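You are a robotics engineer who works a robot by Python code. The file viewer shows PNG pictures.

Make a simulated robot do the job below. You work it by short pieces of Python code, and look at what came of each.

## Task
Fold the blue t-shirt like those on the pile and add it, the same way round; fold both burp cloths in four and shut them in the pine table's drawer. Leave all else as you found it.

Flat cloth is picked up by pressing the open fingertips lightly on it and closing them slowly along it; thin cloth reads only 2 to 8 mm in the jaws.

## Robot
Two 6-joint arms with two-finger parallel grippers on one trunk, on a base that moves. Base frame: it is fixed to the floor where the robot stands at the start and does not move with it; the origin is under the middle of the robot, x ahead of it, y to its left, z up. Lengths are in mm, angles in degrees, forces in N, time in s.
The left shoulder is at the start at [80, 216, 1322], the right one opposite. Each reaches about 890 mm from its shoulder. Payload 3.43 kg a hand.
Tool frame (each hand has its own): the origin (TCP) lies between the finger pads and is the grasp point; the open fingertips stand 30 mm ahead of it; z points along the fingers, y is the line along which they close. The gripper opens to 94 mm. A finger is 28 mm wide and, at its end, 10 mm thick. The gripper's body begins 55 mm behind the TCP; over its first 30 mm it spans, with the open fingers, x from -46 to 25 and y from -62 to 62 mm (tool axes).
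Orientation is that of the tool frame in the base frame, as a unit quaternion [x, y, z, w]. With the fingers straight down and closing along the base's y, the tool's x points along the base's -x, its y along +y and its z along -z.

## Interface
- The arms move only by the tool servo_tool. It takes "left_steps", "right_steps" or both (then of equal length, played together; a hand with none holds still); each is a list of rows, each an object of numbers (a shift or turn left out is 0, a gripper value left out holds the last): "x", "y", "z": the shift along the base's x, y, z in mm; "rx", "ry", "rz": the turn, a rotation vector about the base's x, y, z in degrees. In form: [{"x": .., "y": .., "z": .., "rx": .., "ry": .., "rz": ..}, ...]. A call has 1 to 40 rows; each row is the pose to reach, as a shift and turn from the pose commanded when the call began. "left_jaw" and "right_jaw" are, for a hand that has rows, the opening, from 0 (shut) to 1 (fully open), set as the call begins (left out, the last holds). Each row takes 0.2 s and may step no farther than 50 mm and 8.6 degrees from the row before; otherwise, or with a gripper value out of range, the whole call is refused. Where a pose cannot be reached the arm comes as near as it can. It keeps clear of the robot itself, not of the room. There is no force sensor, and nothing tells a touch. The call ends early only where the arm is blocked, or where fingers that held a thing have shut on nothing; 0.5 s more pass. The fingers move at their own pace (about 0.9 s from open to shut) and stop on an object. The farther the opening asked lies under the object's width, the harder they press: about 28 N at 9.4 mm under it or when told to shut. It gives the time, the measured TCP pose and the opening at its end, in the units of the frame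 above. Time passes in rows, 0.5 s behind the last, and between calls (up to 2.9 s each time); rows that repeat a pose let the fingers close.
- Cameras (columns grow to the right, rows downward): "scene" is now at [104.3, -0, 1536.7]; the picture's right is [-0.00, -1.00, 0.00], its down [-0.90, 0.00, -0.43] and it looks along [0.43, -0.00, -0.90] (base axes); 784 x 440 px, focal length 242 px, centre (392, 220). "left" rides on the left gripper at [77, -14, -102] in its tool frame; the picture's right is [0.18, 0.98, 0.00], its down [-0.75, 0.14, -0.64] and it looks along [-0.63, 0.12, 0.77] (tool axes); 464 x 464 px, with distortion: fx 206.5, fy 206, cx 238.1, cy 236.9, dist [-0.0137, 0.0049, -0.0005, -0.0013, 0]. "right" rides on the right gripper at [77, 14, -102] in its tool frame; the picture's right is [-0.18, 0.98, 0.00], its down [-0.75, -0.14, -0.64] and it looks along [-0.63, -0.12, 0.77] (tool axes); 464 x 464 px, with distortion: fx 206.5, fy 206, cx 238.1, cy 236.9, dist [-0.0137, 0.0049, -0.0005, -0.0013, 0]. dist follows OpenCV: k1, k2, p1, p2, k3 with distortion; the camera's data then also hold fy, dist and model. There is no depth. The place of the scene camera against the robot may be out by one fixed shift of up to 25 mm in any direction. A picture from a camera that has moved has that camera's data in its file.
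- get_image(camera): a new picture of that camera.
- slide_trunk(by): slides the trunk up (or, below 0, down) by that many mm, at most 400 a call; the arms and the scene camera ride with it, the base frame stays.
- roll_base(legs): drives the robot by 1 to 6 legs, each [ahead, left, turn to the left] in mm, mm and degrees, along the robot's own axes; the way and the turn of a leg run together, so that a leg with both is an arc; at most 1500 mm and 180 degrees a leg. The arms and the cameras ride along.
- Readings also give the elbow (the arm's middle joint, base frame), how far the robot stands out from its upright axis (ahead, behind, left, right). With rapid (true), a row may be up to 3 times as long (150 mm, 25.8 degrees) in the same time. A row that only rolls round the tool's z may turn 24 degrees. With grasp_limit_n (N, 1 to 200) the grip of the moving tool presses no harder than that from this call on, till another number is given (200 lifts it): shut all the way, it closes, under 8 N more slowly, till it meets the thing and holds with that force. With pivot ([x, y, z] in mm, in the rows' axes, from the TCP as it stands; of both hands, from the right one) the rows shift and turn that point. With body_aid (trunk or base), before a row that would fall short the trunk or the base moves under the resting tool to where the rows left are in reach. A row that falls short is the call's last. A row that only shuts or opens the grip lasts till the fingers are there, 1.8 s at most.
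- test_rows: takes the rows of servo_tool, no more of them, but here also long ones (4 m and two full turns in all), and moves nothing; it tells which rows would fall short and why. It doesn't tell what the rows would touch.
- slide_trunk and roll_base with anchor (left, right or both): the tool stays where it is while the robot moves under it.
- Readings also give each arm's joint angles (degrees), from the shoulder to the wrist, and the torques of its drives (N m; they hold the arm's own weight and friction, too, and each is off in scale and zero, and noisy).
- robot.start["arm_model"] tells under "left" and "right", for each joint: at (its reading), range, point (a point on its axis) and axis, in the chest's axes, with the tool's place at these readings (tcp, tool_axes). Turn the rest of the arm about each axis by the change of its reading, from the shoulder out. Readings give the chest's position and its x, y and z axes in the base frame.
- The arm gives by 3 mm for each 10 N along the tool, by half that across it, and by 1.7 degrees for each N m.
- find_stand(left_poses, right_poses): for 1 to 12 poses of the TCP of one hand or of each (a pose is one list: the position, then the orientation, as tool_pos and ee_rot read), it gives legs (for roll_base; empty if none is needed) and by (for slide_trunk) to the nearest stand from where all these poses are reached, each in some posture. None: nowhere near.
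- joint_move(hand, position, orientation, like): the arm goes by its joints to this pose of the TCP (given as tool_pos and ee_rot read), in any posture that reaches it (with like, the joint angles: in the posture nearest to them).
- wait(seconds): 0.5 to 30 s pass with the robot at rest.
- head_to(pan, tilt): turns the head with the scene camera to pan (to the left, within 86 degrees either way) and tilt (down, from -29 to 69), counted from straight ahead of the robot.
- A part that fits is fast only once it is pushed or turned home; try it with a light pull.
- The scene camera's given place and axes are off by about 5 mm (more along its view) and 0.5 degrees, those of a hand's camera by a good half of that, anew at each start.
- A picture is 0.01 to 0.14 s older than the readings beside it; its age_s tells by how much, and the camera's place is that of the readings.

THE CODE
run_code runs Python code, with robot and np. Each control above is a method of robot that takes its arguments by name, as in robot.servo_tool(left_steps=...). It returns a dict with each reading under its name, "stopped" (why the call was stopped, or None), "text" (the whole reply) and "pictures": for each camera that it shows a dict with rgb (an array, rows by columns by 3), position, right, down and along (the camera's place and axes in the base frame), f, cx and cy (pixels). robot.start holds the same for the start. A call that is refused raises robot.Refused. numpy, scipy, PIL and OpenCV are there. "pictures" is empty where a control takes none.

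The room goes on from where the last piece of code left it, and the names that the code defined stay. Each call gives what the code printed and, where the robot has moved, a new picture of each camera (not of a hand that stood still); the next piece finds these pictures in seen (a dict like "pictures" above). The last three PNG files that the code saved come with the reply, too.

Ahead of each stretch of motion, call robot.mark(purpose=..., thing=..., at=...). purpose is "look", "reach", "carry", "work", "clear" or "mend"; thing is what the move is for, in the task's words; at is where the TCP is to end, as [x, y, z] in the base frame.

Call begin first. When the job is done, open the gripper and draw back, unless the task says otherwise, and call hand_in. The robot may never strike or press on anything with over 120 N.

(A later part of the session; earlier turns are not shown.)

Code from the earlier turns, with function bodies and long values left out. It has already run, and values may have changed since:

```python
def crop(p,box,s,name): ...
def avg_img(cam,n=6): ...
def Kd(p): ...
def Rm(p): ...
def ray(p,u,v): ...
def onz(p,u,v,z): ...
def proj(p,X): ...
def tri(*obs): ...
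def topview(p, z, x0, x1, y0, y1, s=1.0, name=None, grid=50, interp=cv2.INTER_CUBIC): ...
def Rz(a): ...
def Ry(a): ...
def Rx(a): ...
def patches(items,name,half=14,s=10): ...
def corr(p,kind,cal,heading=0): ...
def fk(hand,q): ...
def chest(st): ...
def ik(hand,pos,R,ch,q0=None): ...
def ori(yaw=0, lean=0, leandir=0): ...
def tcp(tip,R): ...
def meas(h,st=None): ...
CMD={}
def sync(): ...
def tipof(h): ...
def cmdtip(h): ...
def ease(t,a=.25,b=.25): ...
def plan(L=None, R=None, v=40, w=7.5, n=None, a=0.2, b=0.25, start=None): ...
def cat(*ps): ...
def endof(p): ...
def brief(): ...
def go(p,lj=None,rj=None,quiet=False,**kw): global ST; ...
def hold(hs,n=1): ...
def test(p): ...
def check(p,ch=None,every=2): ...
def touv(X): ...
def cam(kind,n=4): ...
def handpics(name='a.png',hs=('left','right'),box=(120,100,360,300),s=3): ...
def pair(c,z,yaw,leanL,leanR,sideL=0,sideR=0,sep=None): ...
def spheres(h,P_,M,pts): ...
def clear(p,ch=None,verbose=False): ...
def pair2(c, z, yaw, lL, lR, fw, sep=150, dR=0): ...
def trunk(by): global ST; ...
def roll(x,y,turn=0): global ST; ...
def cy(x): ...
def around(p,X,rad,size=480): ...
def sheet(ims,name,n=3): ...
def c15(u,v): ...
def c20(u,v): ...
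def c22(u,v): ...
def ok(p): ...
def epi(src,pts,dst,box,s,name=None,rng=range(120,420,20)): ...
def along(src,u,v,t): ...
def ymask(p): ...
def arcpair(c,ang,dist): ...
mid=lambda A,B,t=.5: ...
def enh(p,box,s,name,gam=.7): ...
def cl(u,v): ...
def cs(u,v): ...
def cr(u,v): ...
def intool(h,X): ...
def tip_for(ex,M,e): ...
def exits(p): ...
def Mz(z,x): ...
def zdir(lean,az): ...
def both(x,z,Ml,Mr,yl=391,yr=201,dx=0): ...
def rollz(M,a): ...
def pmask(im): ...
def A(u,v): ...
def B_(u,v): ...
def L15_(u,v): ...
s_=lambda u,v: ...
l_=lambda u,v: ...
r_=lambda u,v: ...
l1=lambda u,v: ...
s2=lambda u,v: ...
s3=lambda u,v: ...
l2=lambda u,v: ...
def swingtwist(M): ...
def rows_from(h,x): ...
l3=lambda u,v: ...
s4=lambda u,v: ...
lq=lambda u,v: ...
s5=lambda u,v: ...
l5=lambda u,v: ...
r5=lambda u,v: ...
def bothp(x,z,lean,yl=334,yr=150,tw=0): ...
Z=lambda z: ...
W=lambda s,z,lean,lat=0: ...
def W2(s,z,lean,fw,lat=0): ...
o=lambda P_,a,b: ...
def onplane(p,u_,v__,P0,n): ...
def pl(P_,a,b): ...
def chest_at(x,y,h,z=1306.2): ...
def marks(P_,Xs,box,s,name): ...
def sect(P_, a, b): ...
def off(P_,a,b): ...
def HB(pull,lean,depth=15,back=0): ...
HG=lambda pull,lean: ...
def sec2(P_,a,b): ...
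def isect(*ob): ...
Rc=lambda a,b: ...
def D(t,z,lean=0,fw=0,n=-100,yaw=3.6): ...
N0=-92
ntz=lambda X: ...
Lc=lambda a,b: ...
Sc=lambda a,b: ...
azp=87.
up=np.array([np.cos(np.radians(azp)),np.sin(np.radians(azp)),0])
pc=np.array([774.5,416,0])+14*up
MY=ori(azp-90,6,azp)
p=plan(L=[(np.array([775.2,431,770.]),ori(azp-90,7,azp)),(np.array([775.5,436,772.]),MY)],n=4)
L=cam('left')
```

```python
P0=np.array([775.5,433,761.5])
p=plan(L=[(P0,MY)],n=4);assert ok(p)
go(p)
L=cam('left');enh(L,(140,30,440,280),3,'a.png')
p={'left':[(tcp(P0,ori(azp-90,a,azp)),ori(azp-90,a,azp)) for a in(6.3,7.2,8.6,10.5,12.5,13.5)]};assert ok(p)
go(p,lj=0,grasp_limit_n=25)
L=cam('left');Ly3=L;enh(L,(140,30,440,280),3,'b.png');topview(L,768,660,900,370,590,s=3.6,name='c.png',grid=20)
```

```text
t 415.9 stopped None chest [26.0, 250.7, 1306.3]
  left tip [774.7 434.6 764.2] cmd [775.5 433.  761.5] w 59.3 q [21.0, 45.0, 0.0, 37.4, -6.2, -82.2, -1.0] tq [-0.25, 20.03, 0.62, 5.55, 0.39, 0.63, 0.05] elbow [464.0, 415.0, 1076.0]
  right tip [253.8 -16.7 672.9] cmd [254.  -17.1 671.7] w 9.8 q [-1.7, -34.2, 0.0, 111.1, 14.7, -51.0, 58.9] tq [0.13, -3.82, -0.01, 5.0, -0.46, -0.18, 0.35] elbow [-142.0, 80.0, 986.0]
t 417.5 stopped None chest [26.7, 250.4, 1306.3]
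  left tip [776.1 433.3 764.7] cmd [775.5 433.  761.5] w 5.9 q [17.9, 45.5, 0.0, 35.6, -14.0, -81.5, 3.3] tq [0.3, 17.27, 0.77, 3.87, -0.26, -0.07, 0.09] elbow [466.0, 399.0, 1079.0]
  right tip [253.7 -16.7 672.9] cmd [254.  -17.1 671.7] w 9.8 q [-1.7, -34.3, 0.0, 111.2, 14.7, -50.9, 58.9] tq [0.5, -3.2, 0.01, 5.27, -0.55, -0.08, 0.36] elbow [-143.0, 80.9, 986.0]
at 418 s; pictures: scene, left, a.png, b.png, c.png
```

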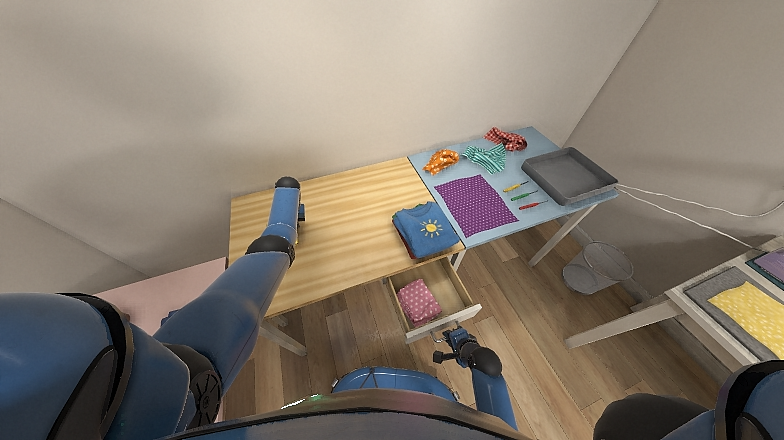

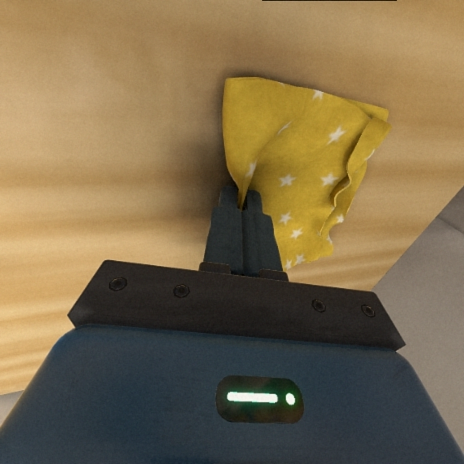

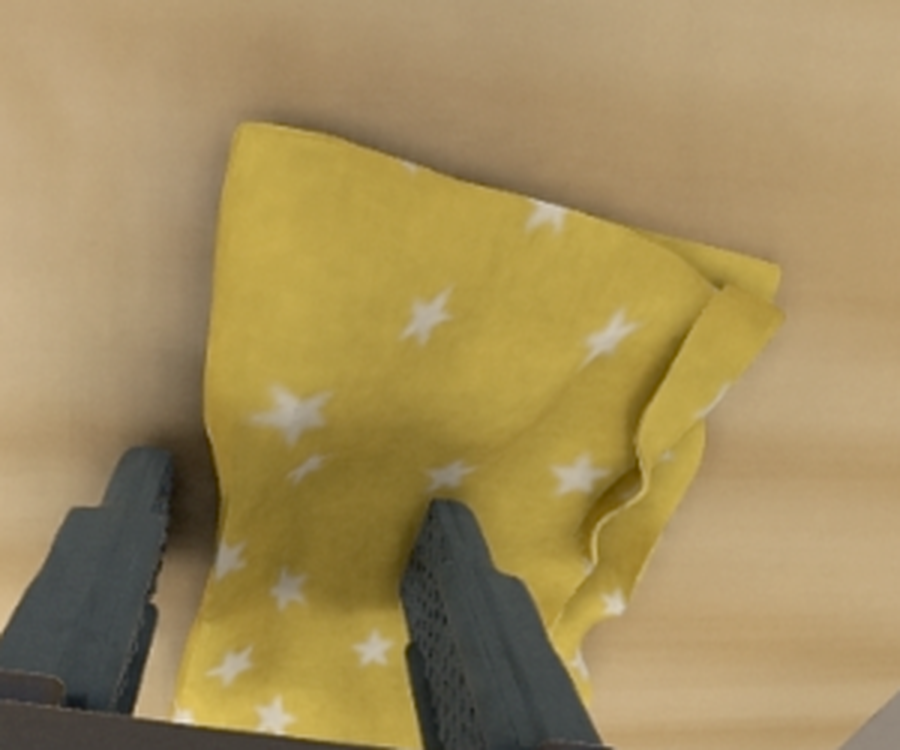

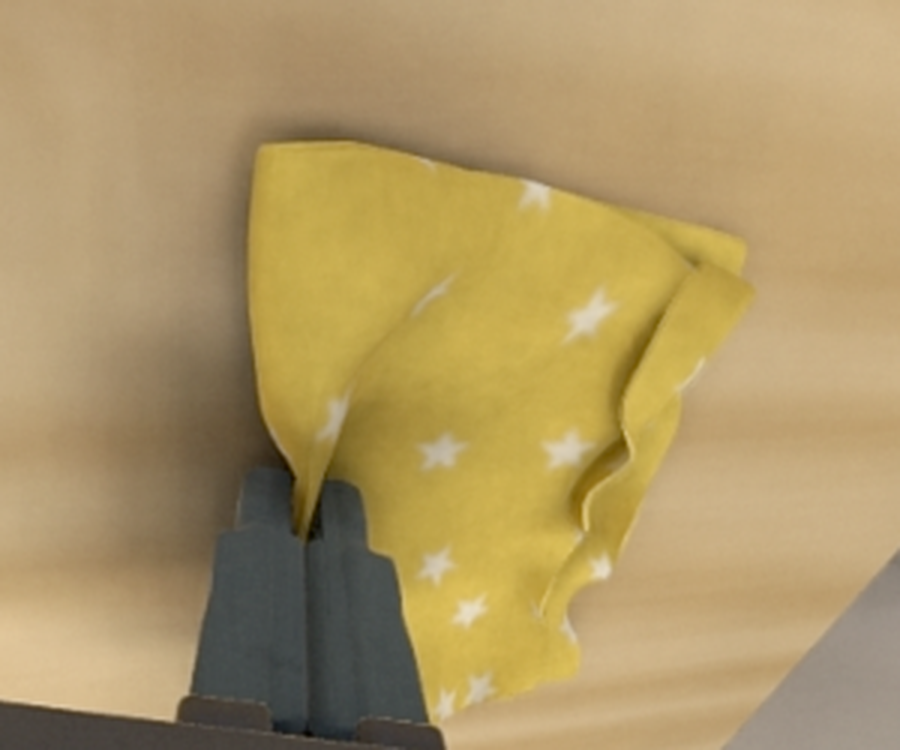

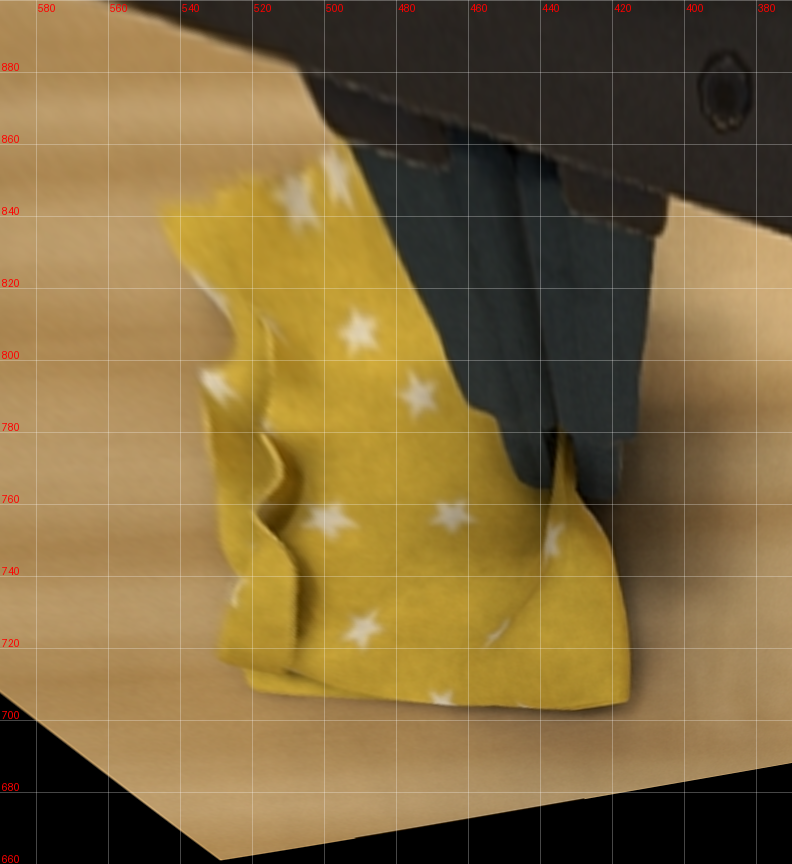

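```python
robot.mark(purpose='carry',thing='yellow burp cloth',at=[405,0,700])
p=plan(L=[(P0+6*up+Z(36),ori(azp-90,13.5,azp))],v=12,a=.3,b=.3);assert ok(p)
go(p)
L=cam('left');Ly4=L;S=cam('scene');enh(L,(140,30,440,280),3,'b.png');enh(S,(255,190,325,260),10,'a.png')
```

```text
t 419.0 stopped None chest [27.3, 250.6, 1306.2]
  left tip [775.2 439.6 797.7] cmd [775.8 439.  797.5] w 4.3 q [18.6, 42.8, 0.0, 46.8, -13.7, -89.7, 0.6] tq [0.75, 20.83, 0.48, 5.71, -0.33, 0.01, 0.0] elbow [455.0, 403.0, 1066.0]
  right tip [253.7 -16.8 672.9] cmd [254.  -17.1 671.7] w 9.8 q [-1.7, -34.3, 0.0, 111.3, 14.7, -51.0, 58.9] tq [0.7, -3.12, 0.18, 5.43, -0.1, -0.11, 0.18] elbow [-143.0, 80.9, 986.0]
at 420 s; pictures: scene, left, b.png, a.png
```

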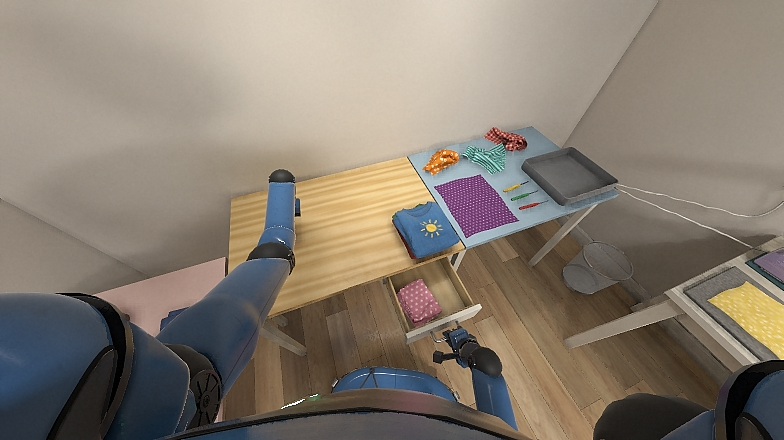

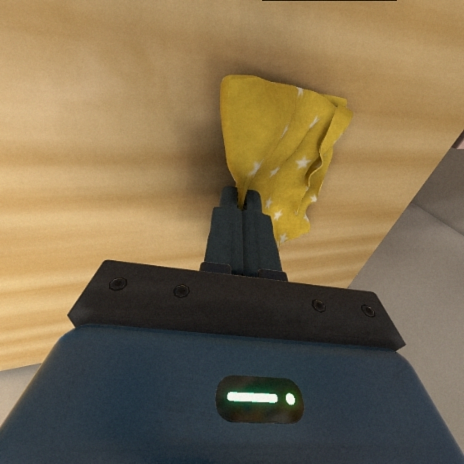

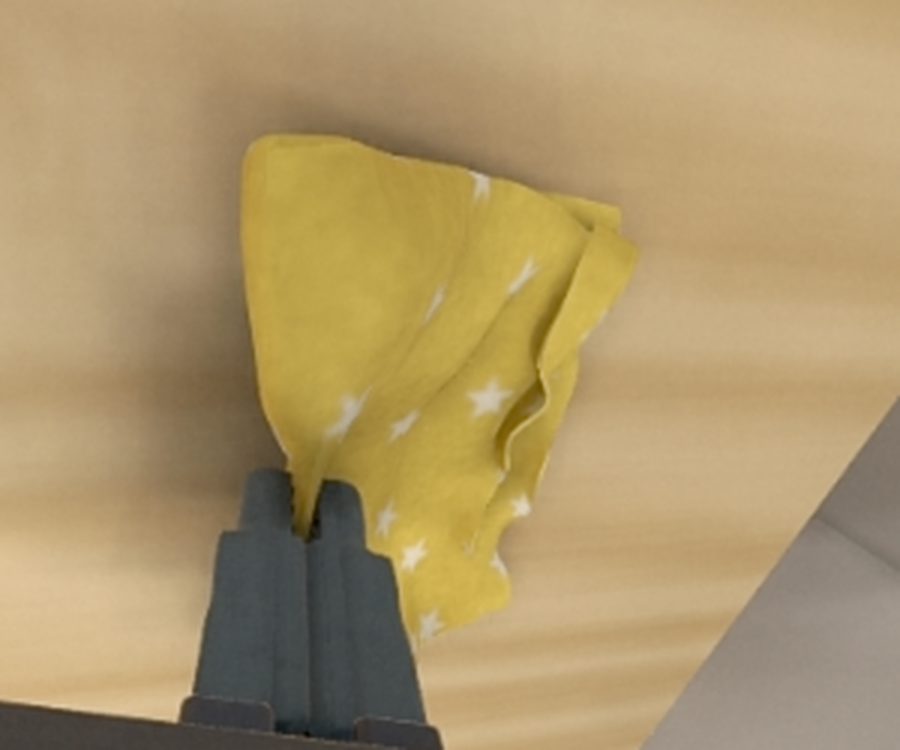

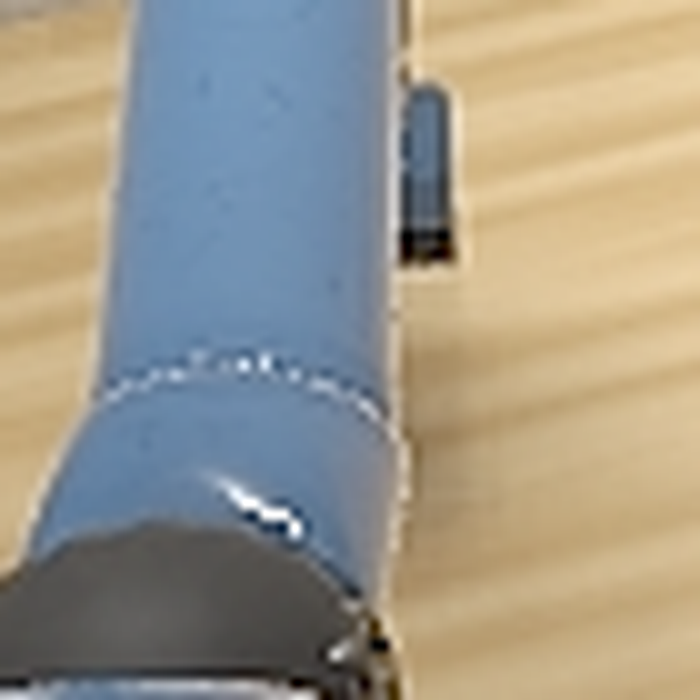

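```python
robot.mark(purpose='mend',thing='yellow burp cloth',at=[775,445,792])
p=plan(L=[(np.array([775.5,428,768.]),ori(azp-90,8,azp))],v=12,a=.3,b=.3);assert ok(p)
go(p,quiet=True)
MY=ori(azp-90,5.5,azp)
p=plan(L=[(np.array([775.5,429,770.]),ori(azp-90,7,azp)),(np.array([775.5,433,772.]),MY)],n=4);assert ok(p)
go(p,lj=66)
L=cam('left');Ly5=L;enh(L,(140,30,440,280),3,'b.png');topview(L,768,660,900,370,590,s=3.6,name='a.png',grid=20)
```

```text
t 422.0 stopped None chest [27.3, 250.6, 1306.2]
  left tip [775.2 433.6 772.1] cmd [775.5 433.  772. ] w 65.5 q [21.1, 44.2, 0.0, 40.5, -5.7, -84.6, -1.6] tq [0.99, 20.54, 0.06, 6.04, -0.07, -0.13, 0.0] elbow [461.0, 415.0, 1073.0]
  right tip [253.7 -16.7 672.9] cmd [254.  -17.1 671.7] w 9.8 q [-1.6, -34.3, 0.0, 111.2, 14.8, -51.0, 58.8] tq [0.58, -3.39, 0.01, 5.46, -0.31, 0.1, 0.36] elbow [-143.0, 80.9, 986.0]
at 422 s; pictures: scene, left, b.png, a.png
```

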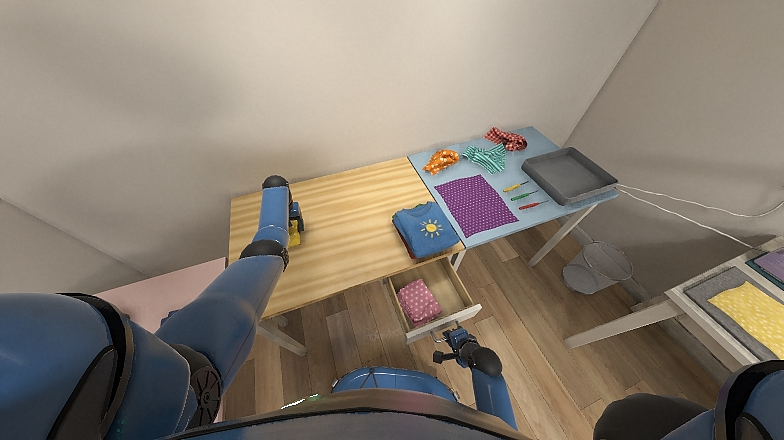

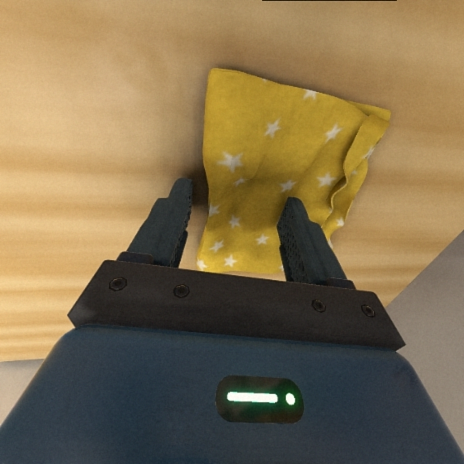

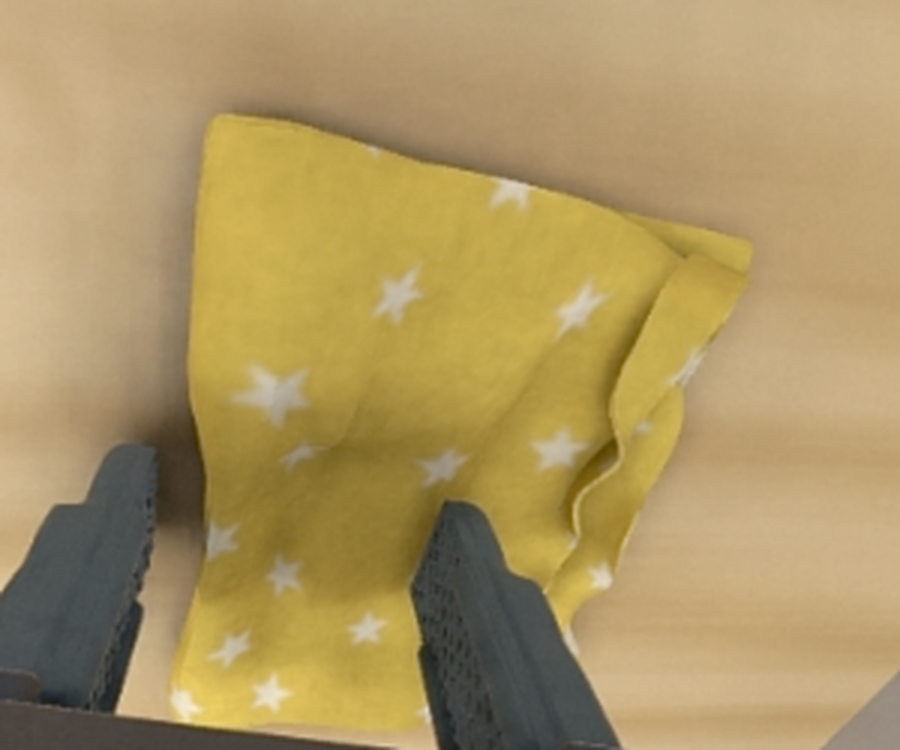

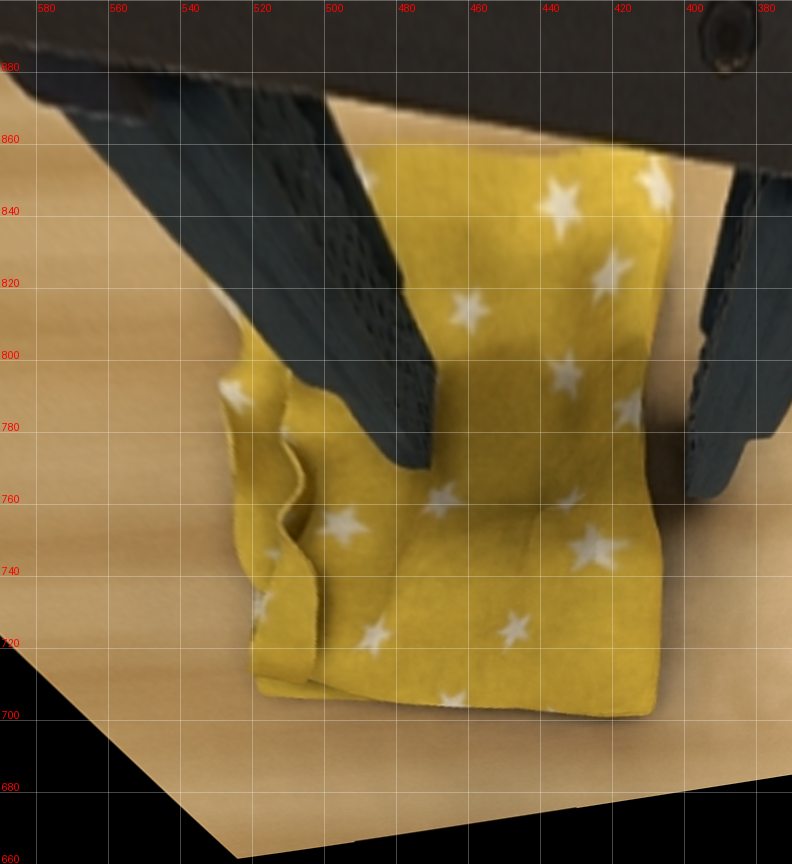

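```python
MY=ori(azp-90,4.8,azp);P0=np.array([775.5,434,761.6])
p=plan(L=[(P0,MY)],n=4);assert ok(p)
go(p)
seq=[(1.5,5.2),(4,6.2),(7.5,7.8),(10.5,9.8),(12,11.5),(12,12)]
p={'left':[(tcp(P0+s*up,ori(azp-90,a,azp)),ori(azp-90,a,azp)) for s,a in seq]};assert ok(p)
go(p,lj=0,grasp_limit_n=25)
L=cam('left');Ly6=L;enh(L,(140,30,440,280),3,'b.png');topview(L,768,660,900,370,590,s=3.6,name='c.png',grid=20)
```

```text
t 422.9 stopped None chest [26.4, 250.6, 1306.3]
  left tip [775.1 434.9 763.7] cmd [775.5 434.  761.6] w 65.5 q [21.5, 45.3, 0.0, 36.8, -5.1, -82.2, -1.8] tq [0.93, 20.31, 0.76, 5.37, -0.01, 0.24, 0.03] elbow [466.0, 417.0, 1078.0]
  right tip [253.7 -16.7 672.9] cmd [254.  -17.1 671.7] w 9.8 q [-1.7, -34.2, 0.0, 111.2, 14.7, -51.0, 58.9] tq [0.42, -3.52, 0.12, 5.08, -0.31, -0.07, 0.26] elbow [-142.0, 81.0, 986.0]
t 424.5 stopped None chest [26.6, 250.2, 1306.2]
  left tip [775.4 446.3 763.2] cmd [776.1 446.  761.6] w 9.8 q [19.9, 44.9, 0.0, 36.8, -12.2, -81.5, 0.9] tq [1.02, 18.7, 0.55, 4.94, 0.04, -0.08, 0.05] elbow [464.0, 409.0, 1076.0]
  right tip [253.7 -16.7 672.9] cmd [254.  -17.1 671.7] w 9.8 q [-1.7, -34.3, 0.0, 111.2, 14.8, -51.0, 58.8] tq [0.99, -3.7, 0.1, 5.78, -0.12, -0.28, 0.11] elbow [-143.0, 81.1, 986.0]
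at 425 s; pictures: scene, left, b.png, c.png
```

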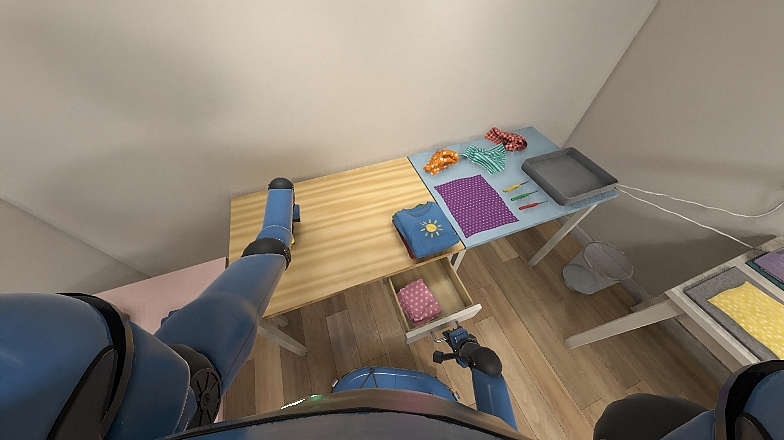

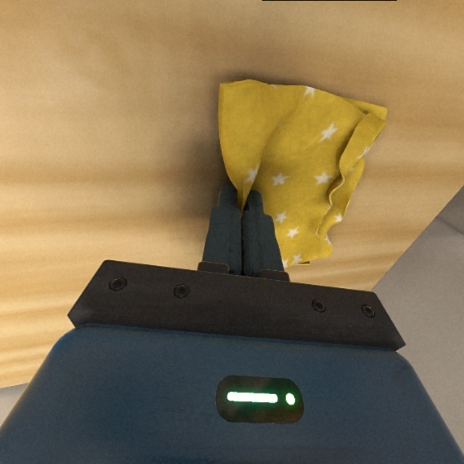

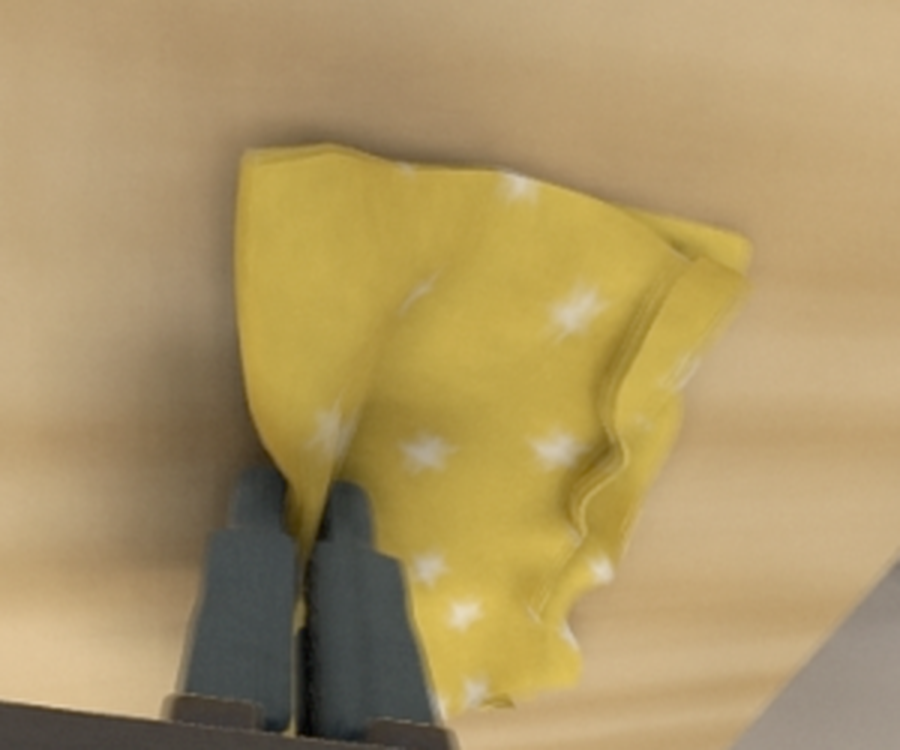

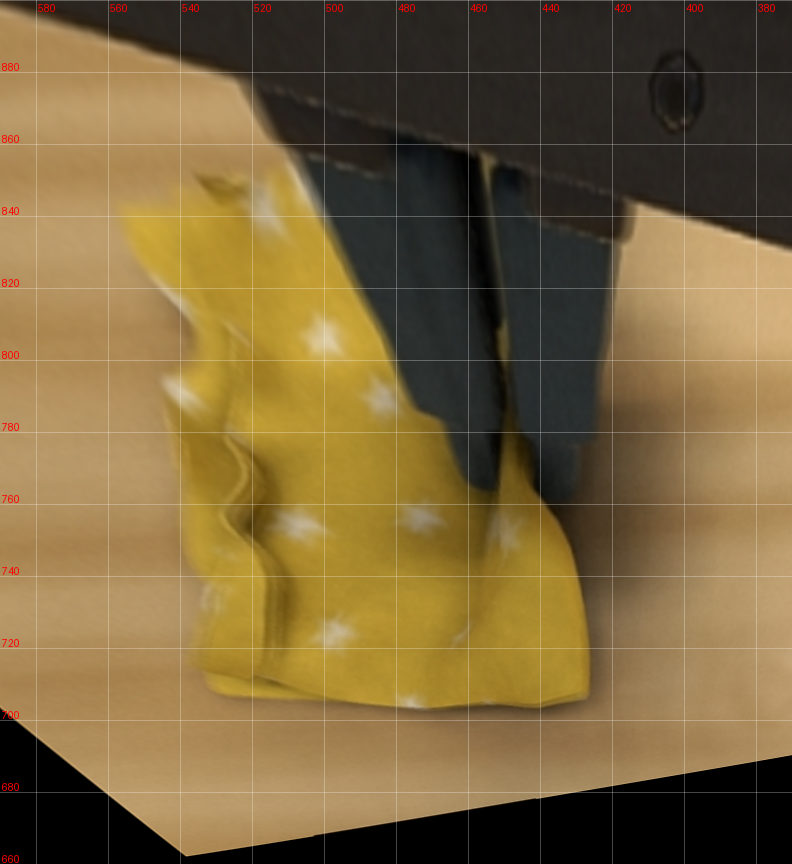

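```python
r=robot.get_image(camera='left');print({k:v for k,v in r.items() if 'width' in k or 'time' in k})
L=cam('left');Ly6=L;enh(L,(140,30,440,280),3,'b.png')
if 'left_gripper_width' not in r:
    ST=robot.wait(seconds=.5);brief()
```

```text
{}
t 425.6 stopped None chest [25.9, 250.4, 1306.2]
  left tip [776.5 447.7 766.2] cmd [776.1 446.  761.6] w 5.5 q [19.9, 45.4, 0.0, 36.1, -12.5, -81.6, 1.0] tq [-0.52, 15.58, 0.32, 2.95, 0.63, -0.28, 0.08] elbow [466.0, 409.0, 1079.0]
  right tip [253.7 -16.8 672.9] cmd [254.  -17.1 671.7] w 9.8 q [-1.8, -34.2, 0.0, 111.2, 14.6, -51.0, 59.1] tq [-0.01, -3.35, 0.2, 5.45, -0.1, 0.09, 0.35] elbow [-142.0, 80.0, 986.0]
at 426 s; pictures: scene, b.png
```

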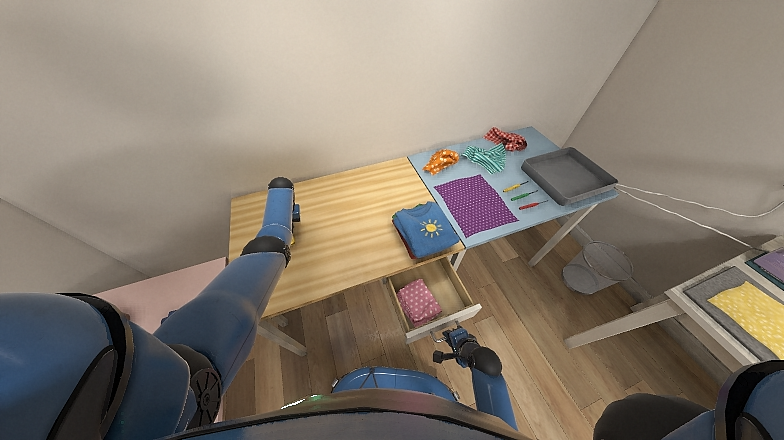

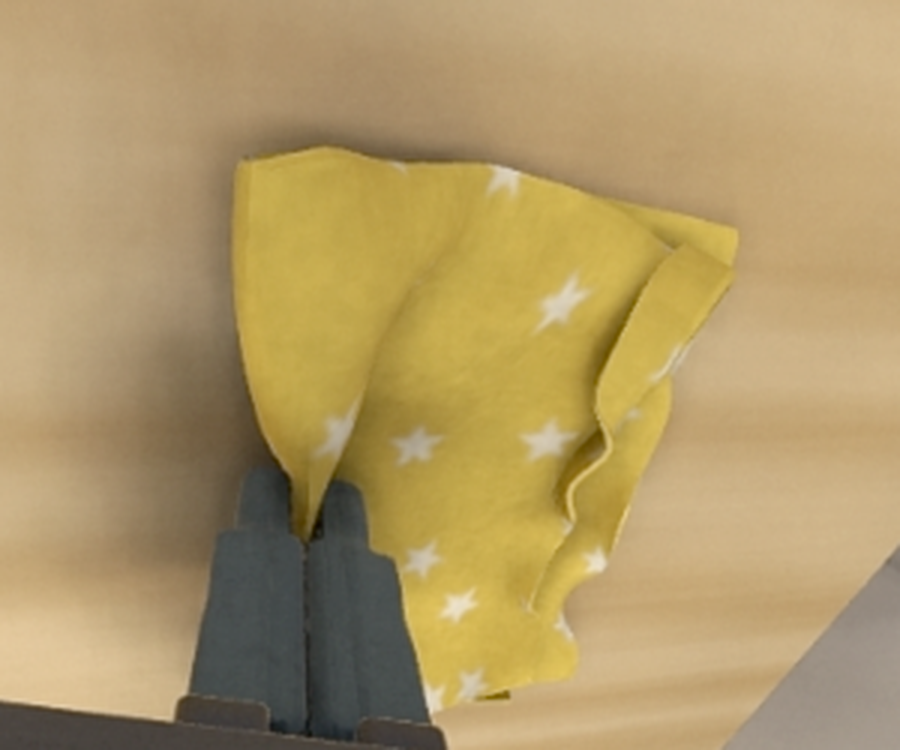

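```python
MY=ori(azp-90,4,azp)
p=plan(L=[(np.array([776,444,769.]),ori(azp-90,8,azp)),(np.array([776,444.5,772.]),MY)],n=4);assert ok(p)
go(p,lj=58)
L=cam('left');Ly7=L;enh(L,(140,30,440,280),3,'b.png');topview(L,768,660,900,370,590,s=3.6,name='a.png',grid=20)
```

```text
t 427.3 stopped None chest [26.9, 250.4, 1306.2]
  left tip [775.6 444.9 772.6] cmd [776.  444.5 772. ] w 57.7 q [22.8, 44.1, 0.0, 40.9, -4.2, -84.5, -3.3] tq [0.32, 19.95, 0.54, 5.95, -0.15, -0.01, 0.03] elbow [461.0, 423.0, 1072.0]
  right tip [253.6 -16.9 672.9] cmd [254.  -17.1 671.7] w 9.8 q [-1.8, -34.2, 0.0, 111.3, 14.6, -51.0, 59.0] tq [0.11, -2.54, 0.12, 5.53, 0.15, 0.12, 0.28] elbow [-143.0, 80.0, 986.0]
at 427 s; pictures: scene, left, b.png, a.png
```

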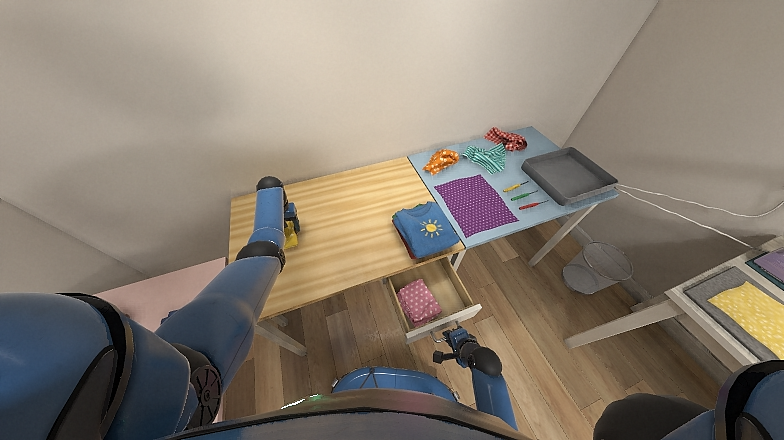

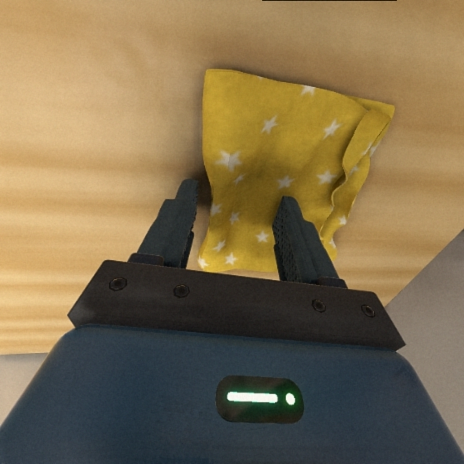

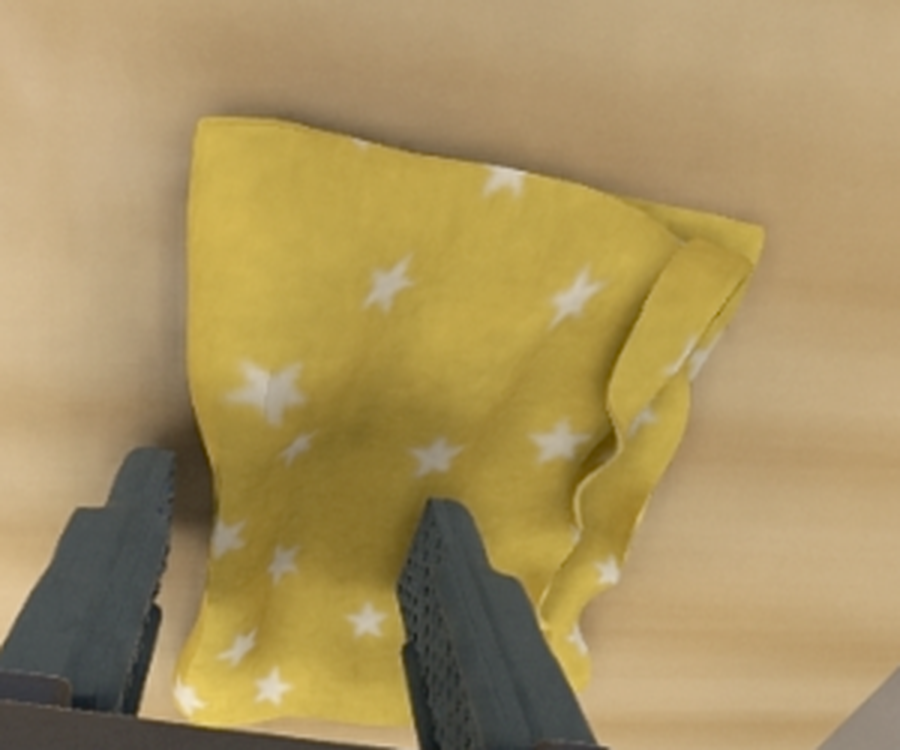

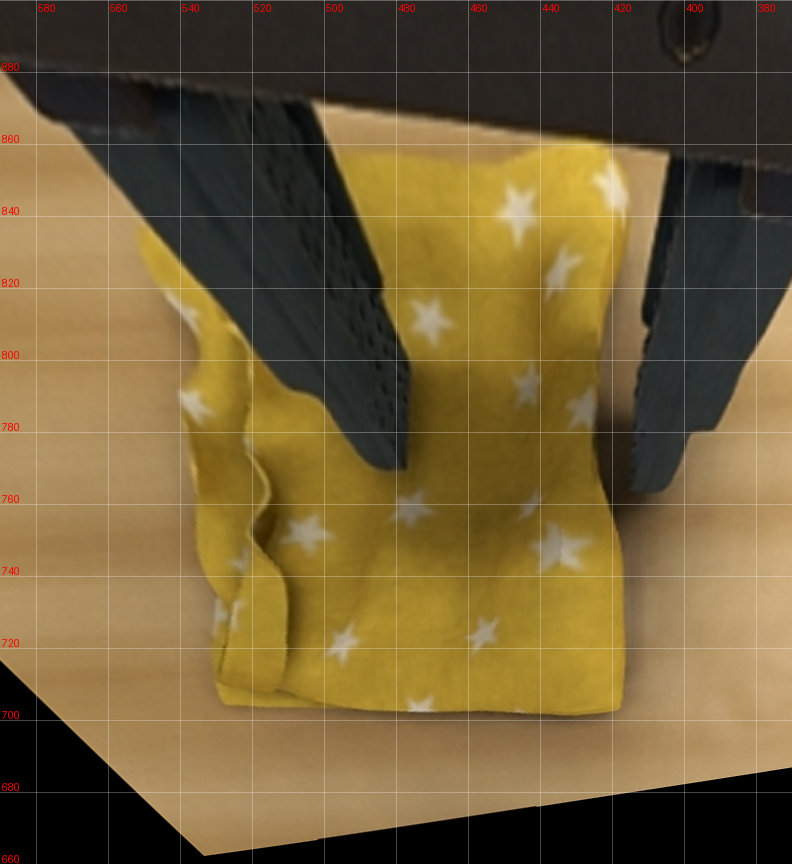

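```python
P0=np.array([776,444.5,761.5])
p=plan(L=[(P0,MY)],n=4);assert ok(p)
go(p)
p={'left':[(tcp(P0,ori(azp-90,a,azp)),ori(azp-90,a,azp)) for a in(4,4.6,5.4)]}
go(p,lj=34)
L=cam('left');Ly8=L;enh(L,(140,30,440,280),3,'b.png');topview(L,768,660,900,370,590,s=3.6,name='c.png',grid=20)
```

```text
t 428.3 stopped None chest [26.8, 250.4, 1306.3]
  left tip [775.9 445.2 762.8] cmd [776.  444.5 761.5] w 57.7 q [22.8, 45.0, 0.0, 37.4, -4.3, -81.9, -3.1] tq [1.34, 20.44, 0.74, 5.29, 0.01, 0.16, -0.04] elbow [464.0, 424.0, 1076.0]
  right tip [253.6 -16.9 672.9] cmd [254.  -17.1 671.7] w 9.8 q [-1.8, -34.2, 0.0, 111.2, 14.6, -51.0, 59.1] tq [0.03, -2.28, 0.05, 5.21, 0.1, 0.02, 0.26] elbow [-143.0, 80.0, 986.0]
t 431.2 stopped None chest [26.8, 250.5, 1306.2]
  left tip [775.2 445.1 762.4] cmd [776.  444.5 761.5] w 34.3 q [22.4, 44.8, 0.0, 37.6, -5.3, -82.0, -2.6] tq [0.8, 20.37, 0.59, 5.04, -0.05, -0.07, -0.02] elbow [464.0, 422.0, 1075.0]
  right tip [253.6 -16.8 672.9] cmd [254.  -17.1 671.7] w 9.8 q [-1.8, -34.2, 0.0, 111.2, 14.5, -51.0, 59.1] tq [-0.19, -2.77, 0.09, 5.48, 0.0, 0.2, 0.37] elbow [-143.0, 80.0, 986.0]
at 431 s; pictures: scene, left, b.png, c.png
```

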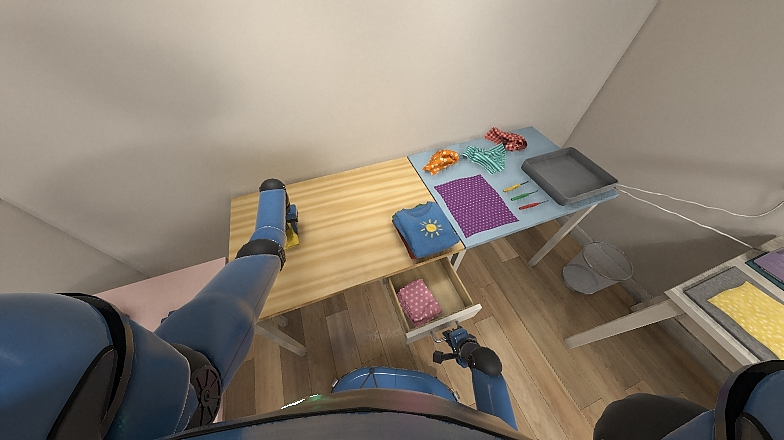

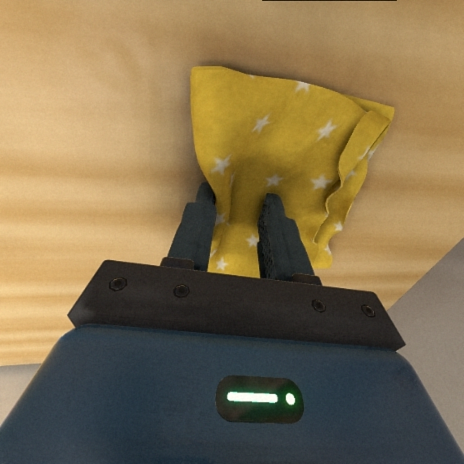

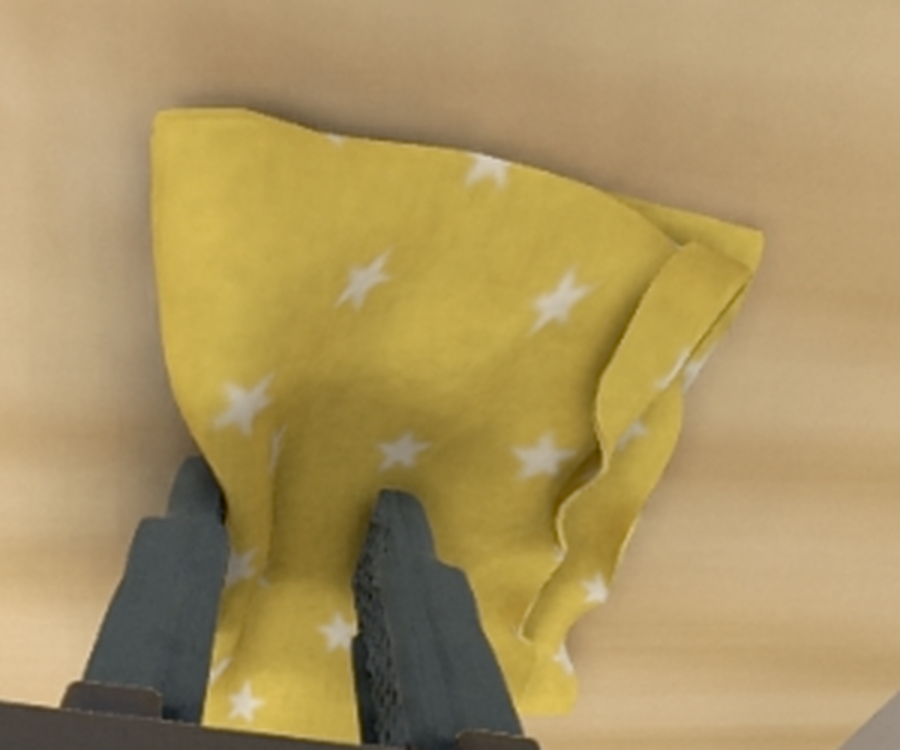

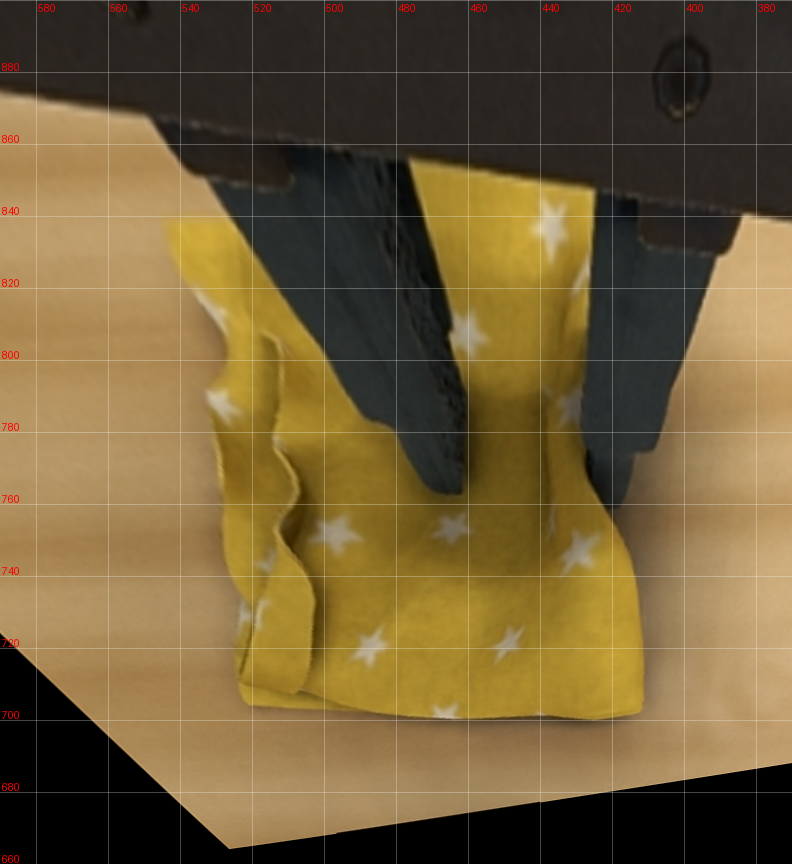

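```python
P0=np.array([776,444.5,760.6])
p={'left':[(tcp(P0,ori(azp-90,a,azp)),ori(azp-90,a,azp)) for a in(5.4,5.6,6,6.6,7.2,7.6,8)]}
go(p,lj=0,grasp_limit_n=25)
L=cam('left');Ly9=L;enh(L,(140,30,440,280),3,'b.png');topview(L,768,660,900,370,590,s=3.6,name='c.png',grid=20)
```

```text
t 433.7 stopped None chest [26.5, 250.3, 1306.2]
  left tip [775.9 445.  762.6] cmd [776.  444.5 760.6] w 10.1 q [21.4, 45.1, 0.0, 36.8, -8.0, -81.6, -1.0] tq [0.79, 18.22, 0.24, 4.84, -0.13, 0.11, -0.04] elbow [465.0, 417.0, 1077.0]
  right tip [253.6 -16.8 672.8] cmd [254.  -17.1 671.7] w 9.8 q [-1.9, -34.2, 0.0, 111.2, 14.5, -51.0, 59.2] tq [0.17, -2.89, 0.1, 5.16, -0.21, 0.18, 0.49] elbow [-143.0, 80.0, 986.0]
at 434 s; pictures: scene, left, b.png, c.png
```

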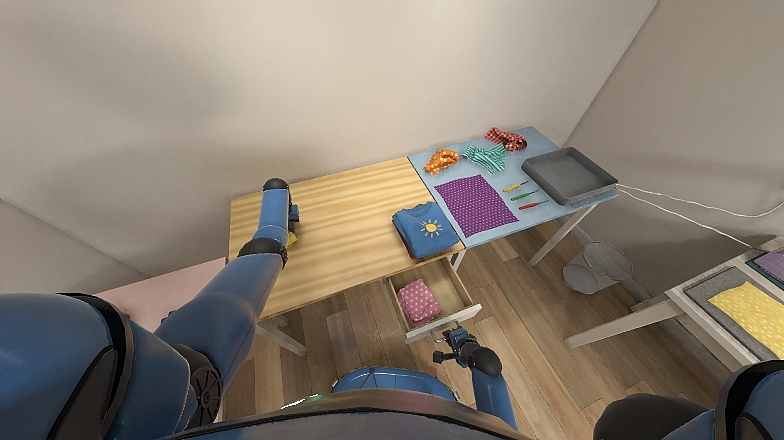

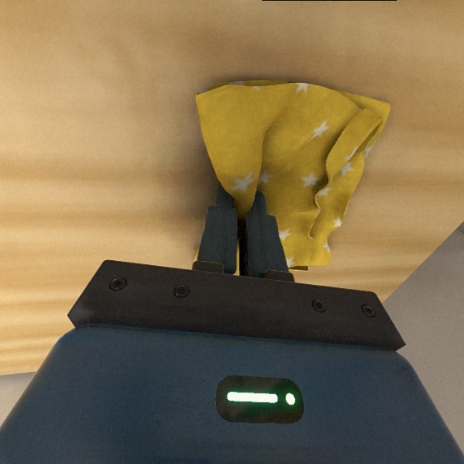

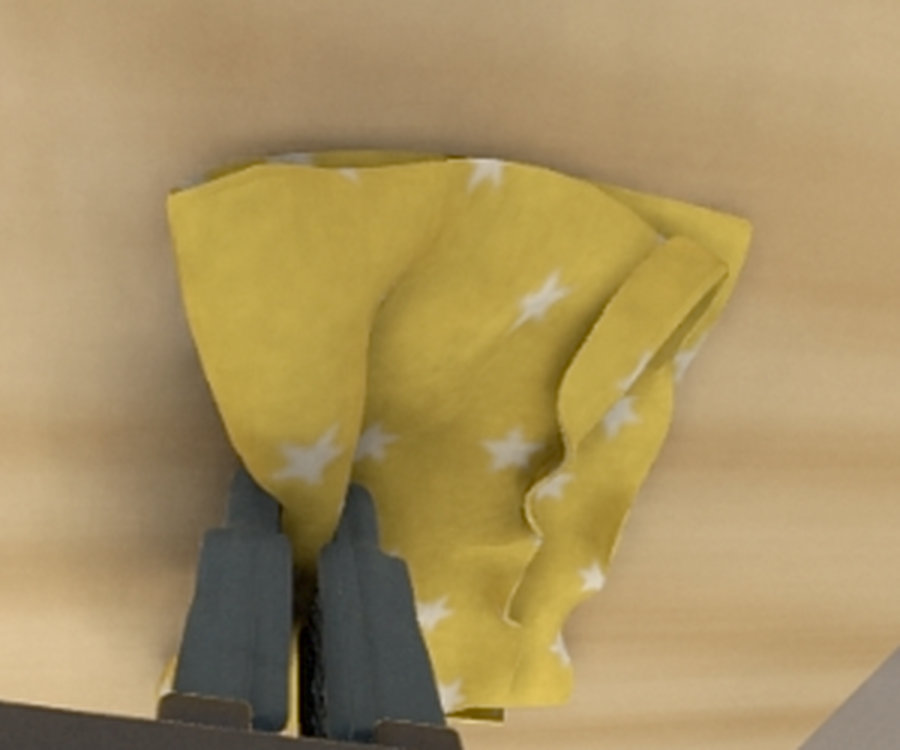

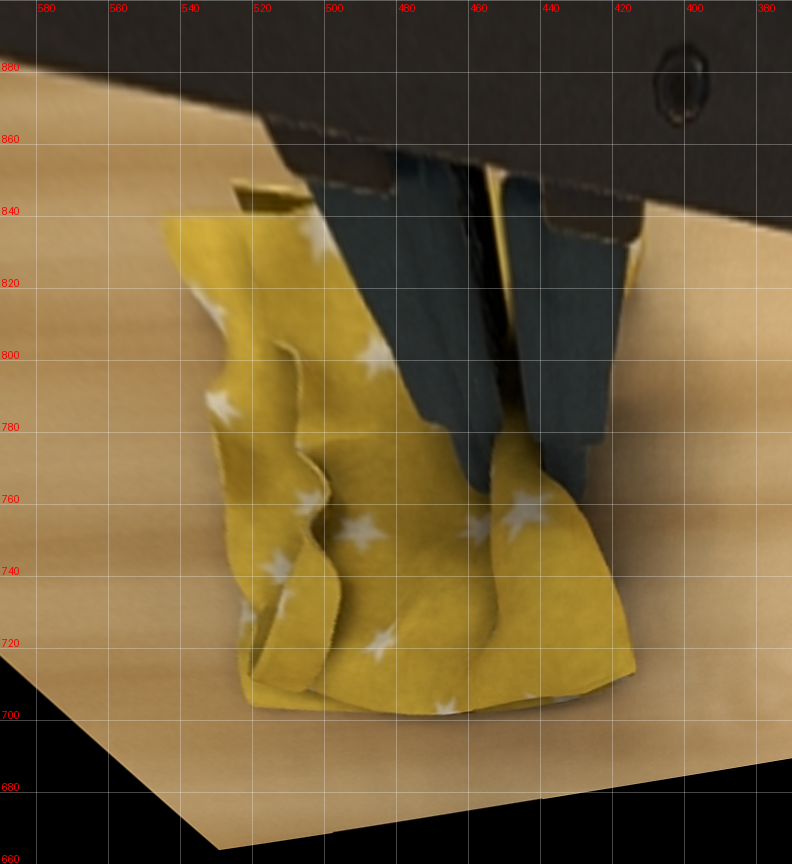

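```python
p=plan(L=[(np.array([776,451,798.]),ori(-3,8,87)),(np.array([770,462,855.]),Ry(-6)@ori(-3,3,87)),(np.array([740,445,882.]),Ry(-11)@ori(-2,0,87)),(np.array([620,330,886.]),Ry(-16)@ori(0,4,-86)),(np.array([470,170,882.]),Ry(-14)@ori(2,10,-86)),D(72,842,-8,10,N0-8),D(62,805,2,3,N0-5),D(60,778,12,0,N0-2)],v=30,w=5,a=.25)
print(len(p['left']));check(p,every=4);assert ok(p)
pp=dict(p);pp['right']=[CMD['right']]*len(p['left']);clear(pp)
```

```text
36
left 0 [776. 441. 792.] q [ 21.  46.   0.  36.  -8. -81.  -1.] err 0.0 elbow [ 466.  416. 1079.]
left 4 [776. 448. 831.] q [ 22.  43.   0.  48.  -8. -90.  -3.] err 0.0 elbow [ 455.  420. 1066.]
left 8 [741. 449. 910.] q [  25.   31.    0.   83.   -0. -104.   -5.] err 0.0 elbow [ 401.  431. 1016.]
left 12 [653. 374. 915.] q [  17.   16.    0.  107.    1. -109.    5.] err 0.0 elbow [318. 408. 969.]
left 16 [568. 289. 914.] q [   3.    6.    0.  121.    0. -110.   19.] err 0.0 elbow [251. 397. 950.]
left 20 [487. 203. 912.] q [ -14.    0.    0.  127.   -2. -110.   36.] err 0.0 elbow [213. 397. 944.]
left 24 [405. 103. 893.] q [ -36.    3.    0.  121.   -6. -110.   57.] err 0.0 elbow [211. 374. 946.]
left 28 [390.  57. 844.] q [ -40.   11.    0.  103.   -4. -111.   64.] err 0.0 elbow [230. 329. 957.]
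left 32 [396.  49. 814.] q [ -40.   17.    0.   88.   -5. -113.   64.] err 0.0 elbow [248. 295. 971.]
left 35 [398.  48. 807.] q [ -40.   19.    0.   84.   -5. -113.   64.] err 0.0 elbow [252. 287. 975.]
arm gap [321, 321, 321, 321, 321, 321, 321, 321, 321, 321, 321, 321, 321, 310, 301, 294, 290, 287, 285, 275, 253, 232, 211, 186, 162, 136, 123, 119, 117, 115, 112, 110, 109, 107, 105, 105]
over table [73, 78, 86, 97, 112, 132, 154, 175, 194, 197, 196, 189, 183, 195, 194, 194, 193, 192, 190, 189, 188, 195, 192, 999, 999, 999, 999, 999, 999, 999, 999, 999, 999, 999, 999, 999]
at 434 s; pictures: scene
```

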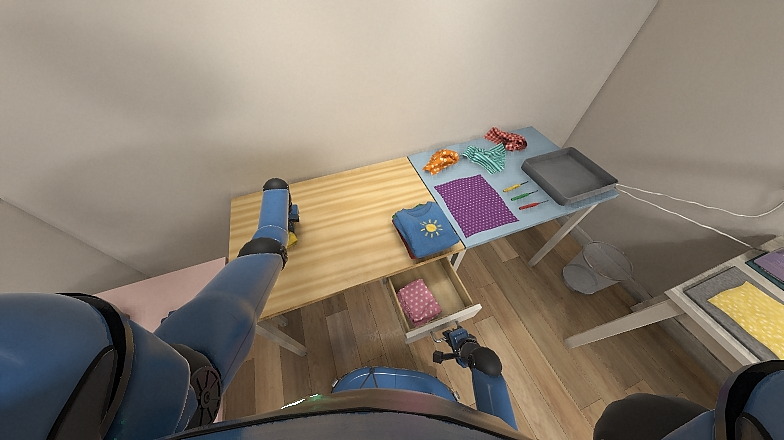

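```python
robot.mark(purpose='carry',thing='yellow burp cloth',at=[float(x) for x in tcp(*D(-25,668,2,-3,N0))])
go(p)
R=cam('right');L=cam('left');S=cam('scene');Lh,Sh,Rh=L,S,R
enh(S,(360,230,500,350),7,'a.png');enh(L,(100,0,380,280),3.3,'c.png');enh(R,(280,0,464,230),4,'b.png')
```

```text
t 441.0 stopped None chest [26.9, 250.5, 1306.2]
  left tip [396.6  54.7 778.3] cmd [397.1  54.  778. ] w 9.8 q [-40.2, 18.5, 0.0, 84.2, -5.2, -113.7, 64.2] tq [0.63, 13.81, 0.52, 5.54, -0.09, -0.37, -0.02] elbow [252.0, 287.0, 975.0]
  right tip [253.7 -16.8 672.7] cmd [254.  -17.1 671.7] w 9.8 q [-2.1, -34.3, 0.0, 111.2, 14.3, -50.8, 59.5] tq [0.71, -2.61, 0.16, 5.38, 0.02, 0.02, 0.27] elbow [-143.0, 80.0, 986.0]
at 441 s; pictures: scene, left, a.png, c.png, b.png
```

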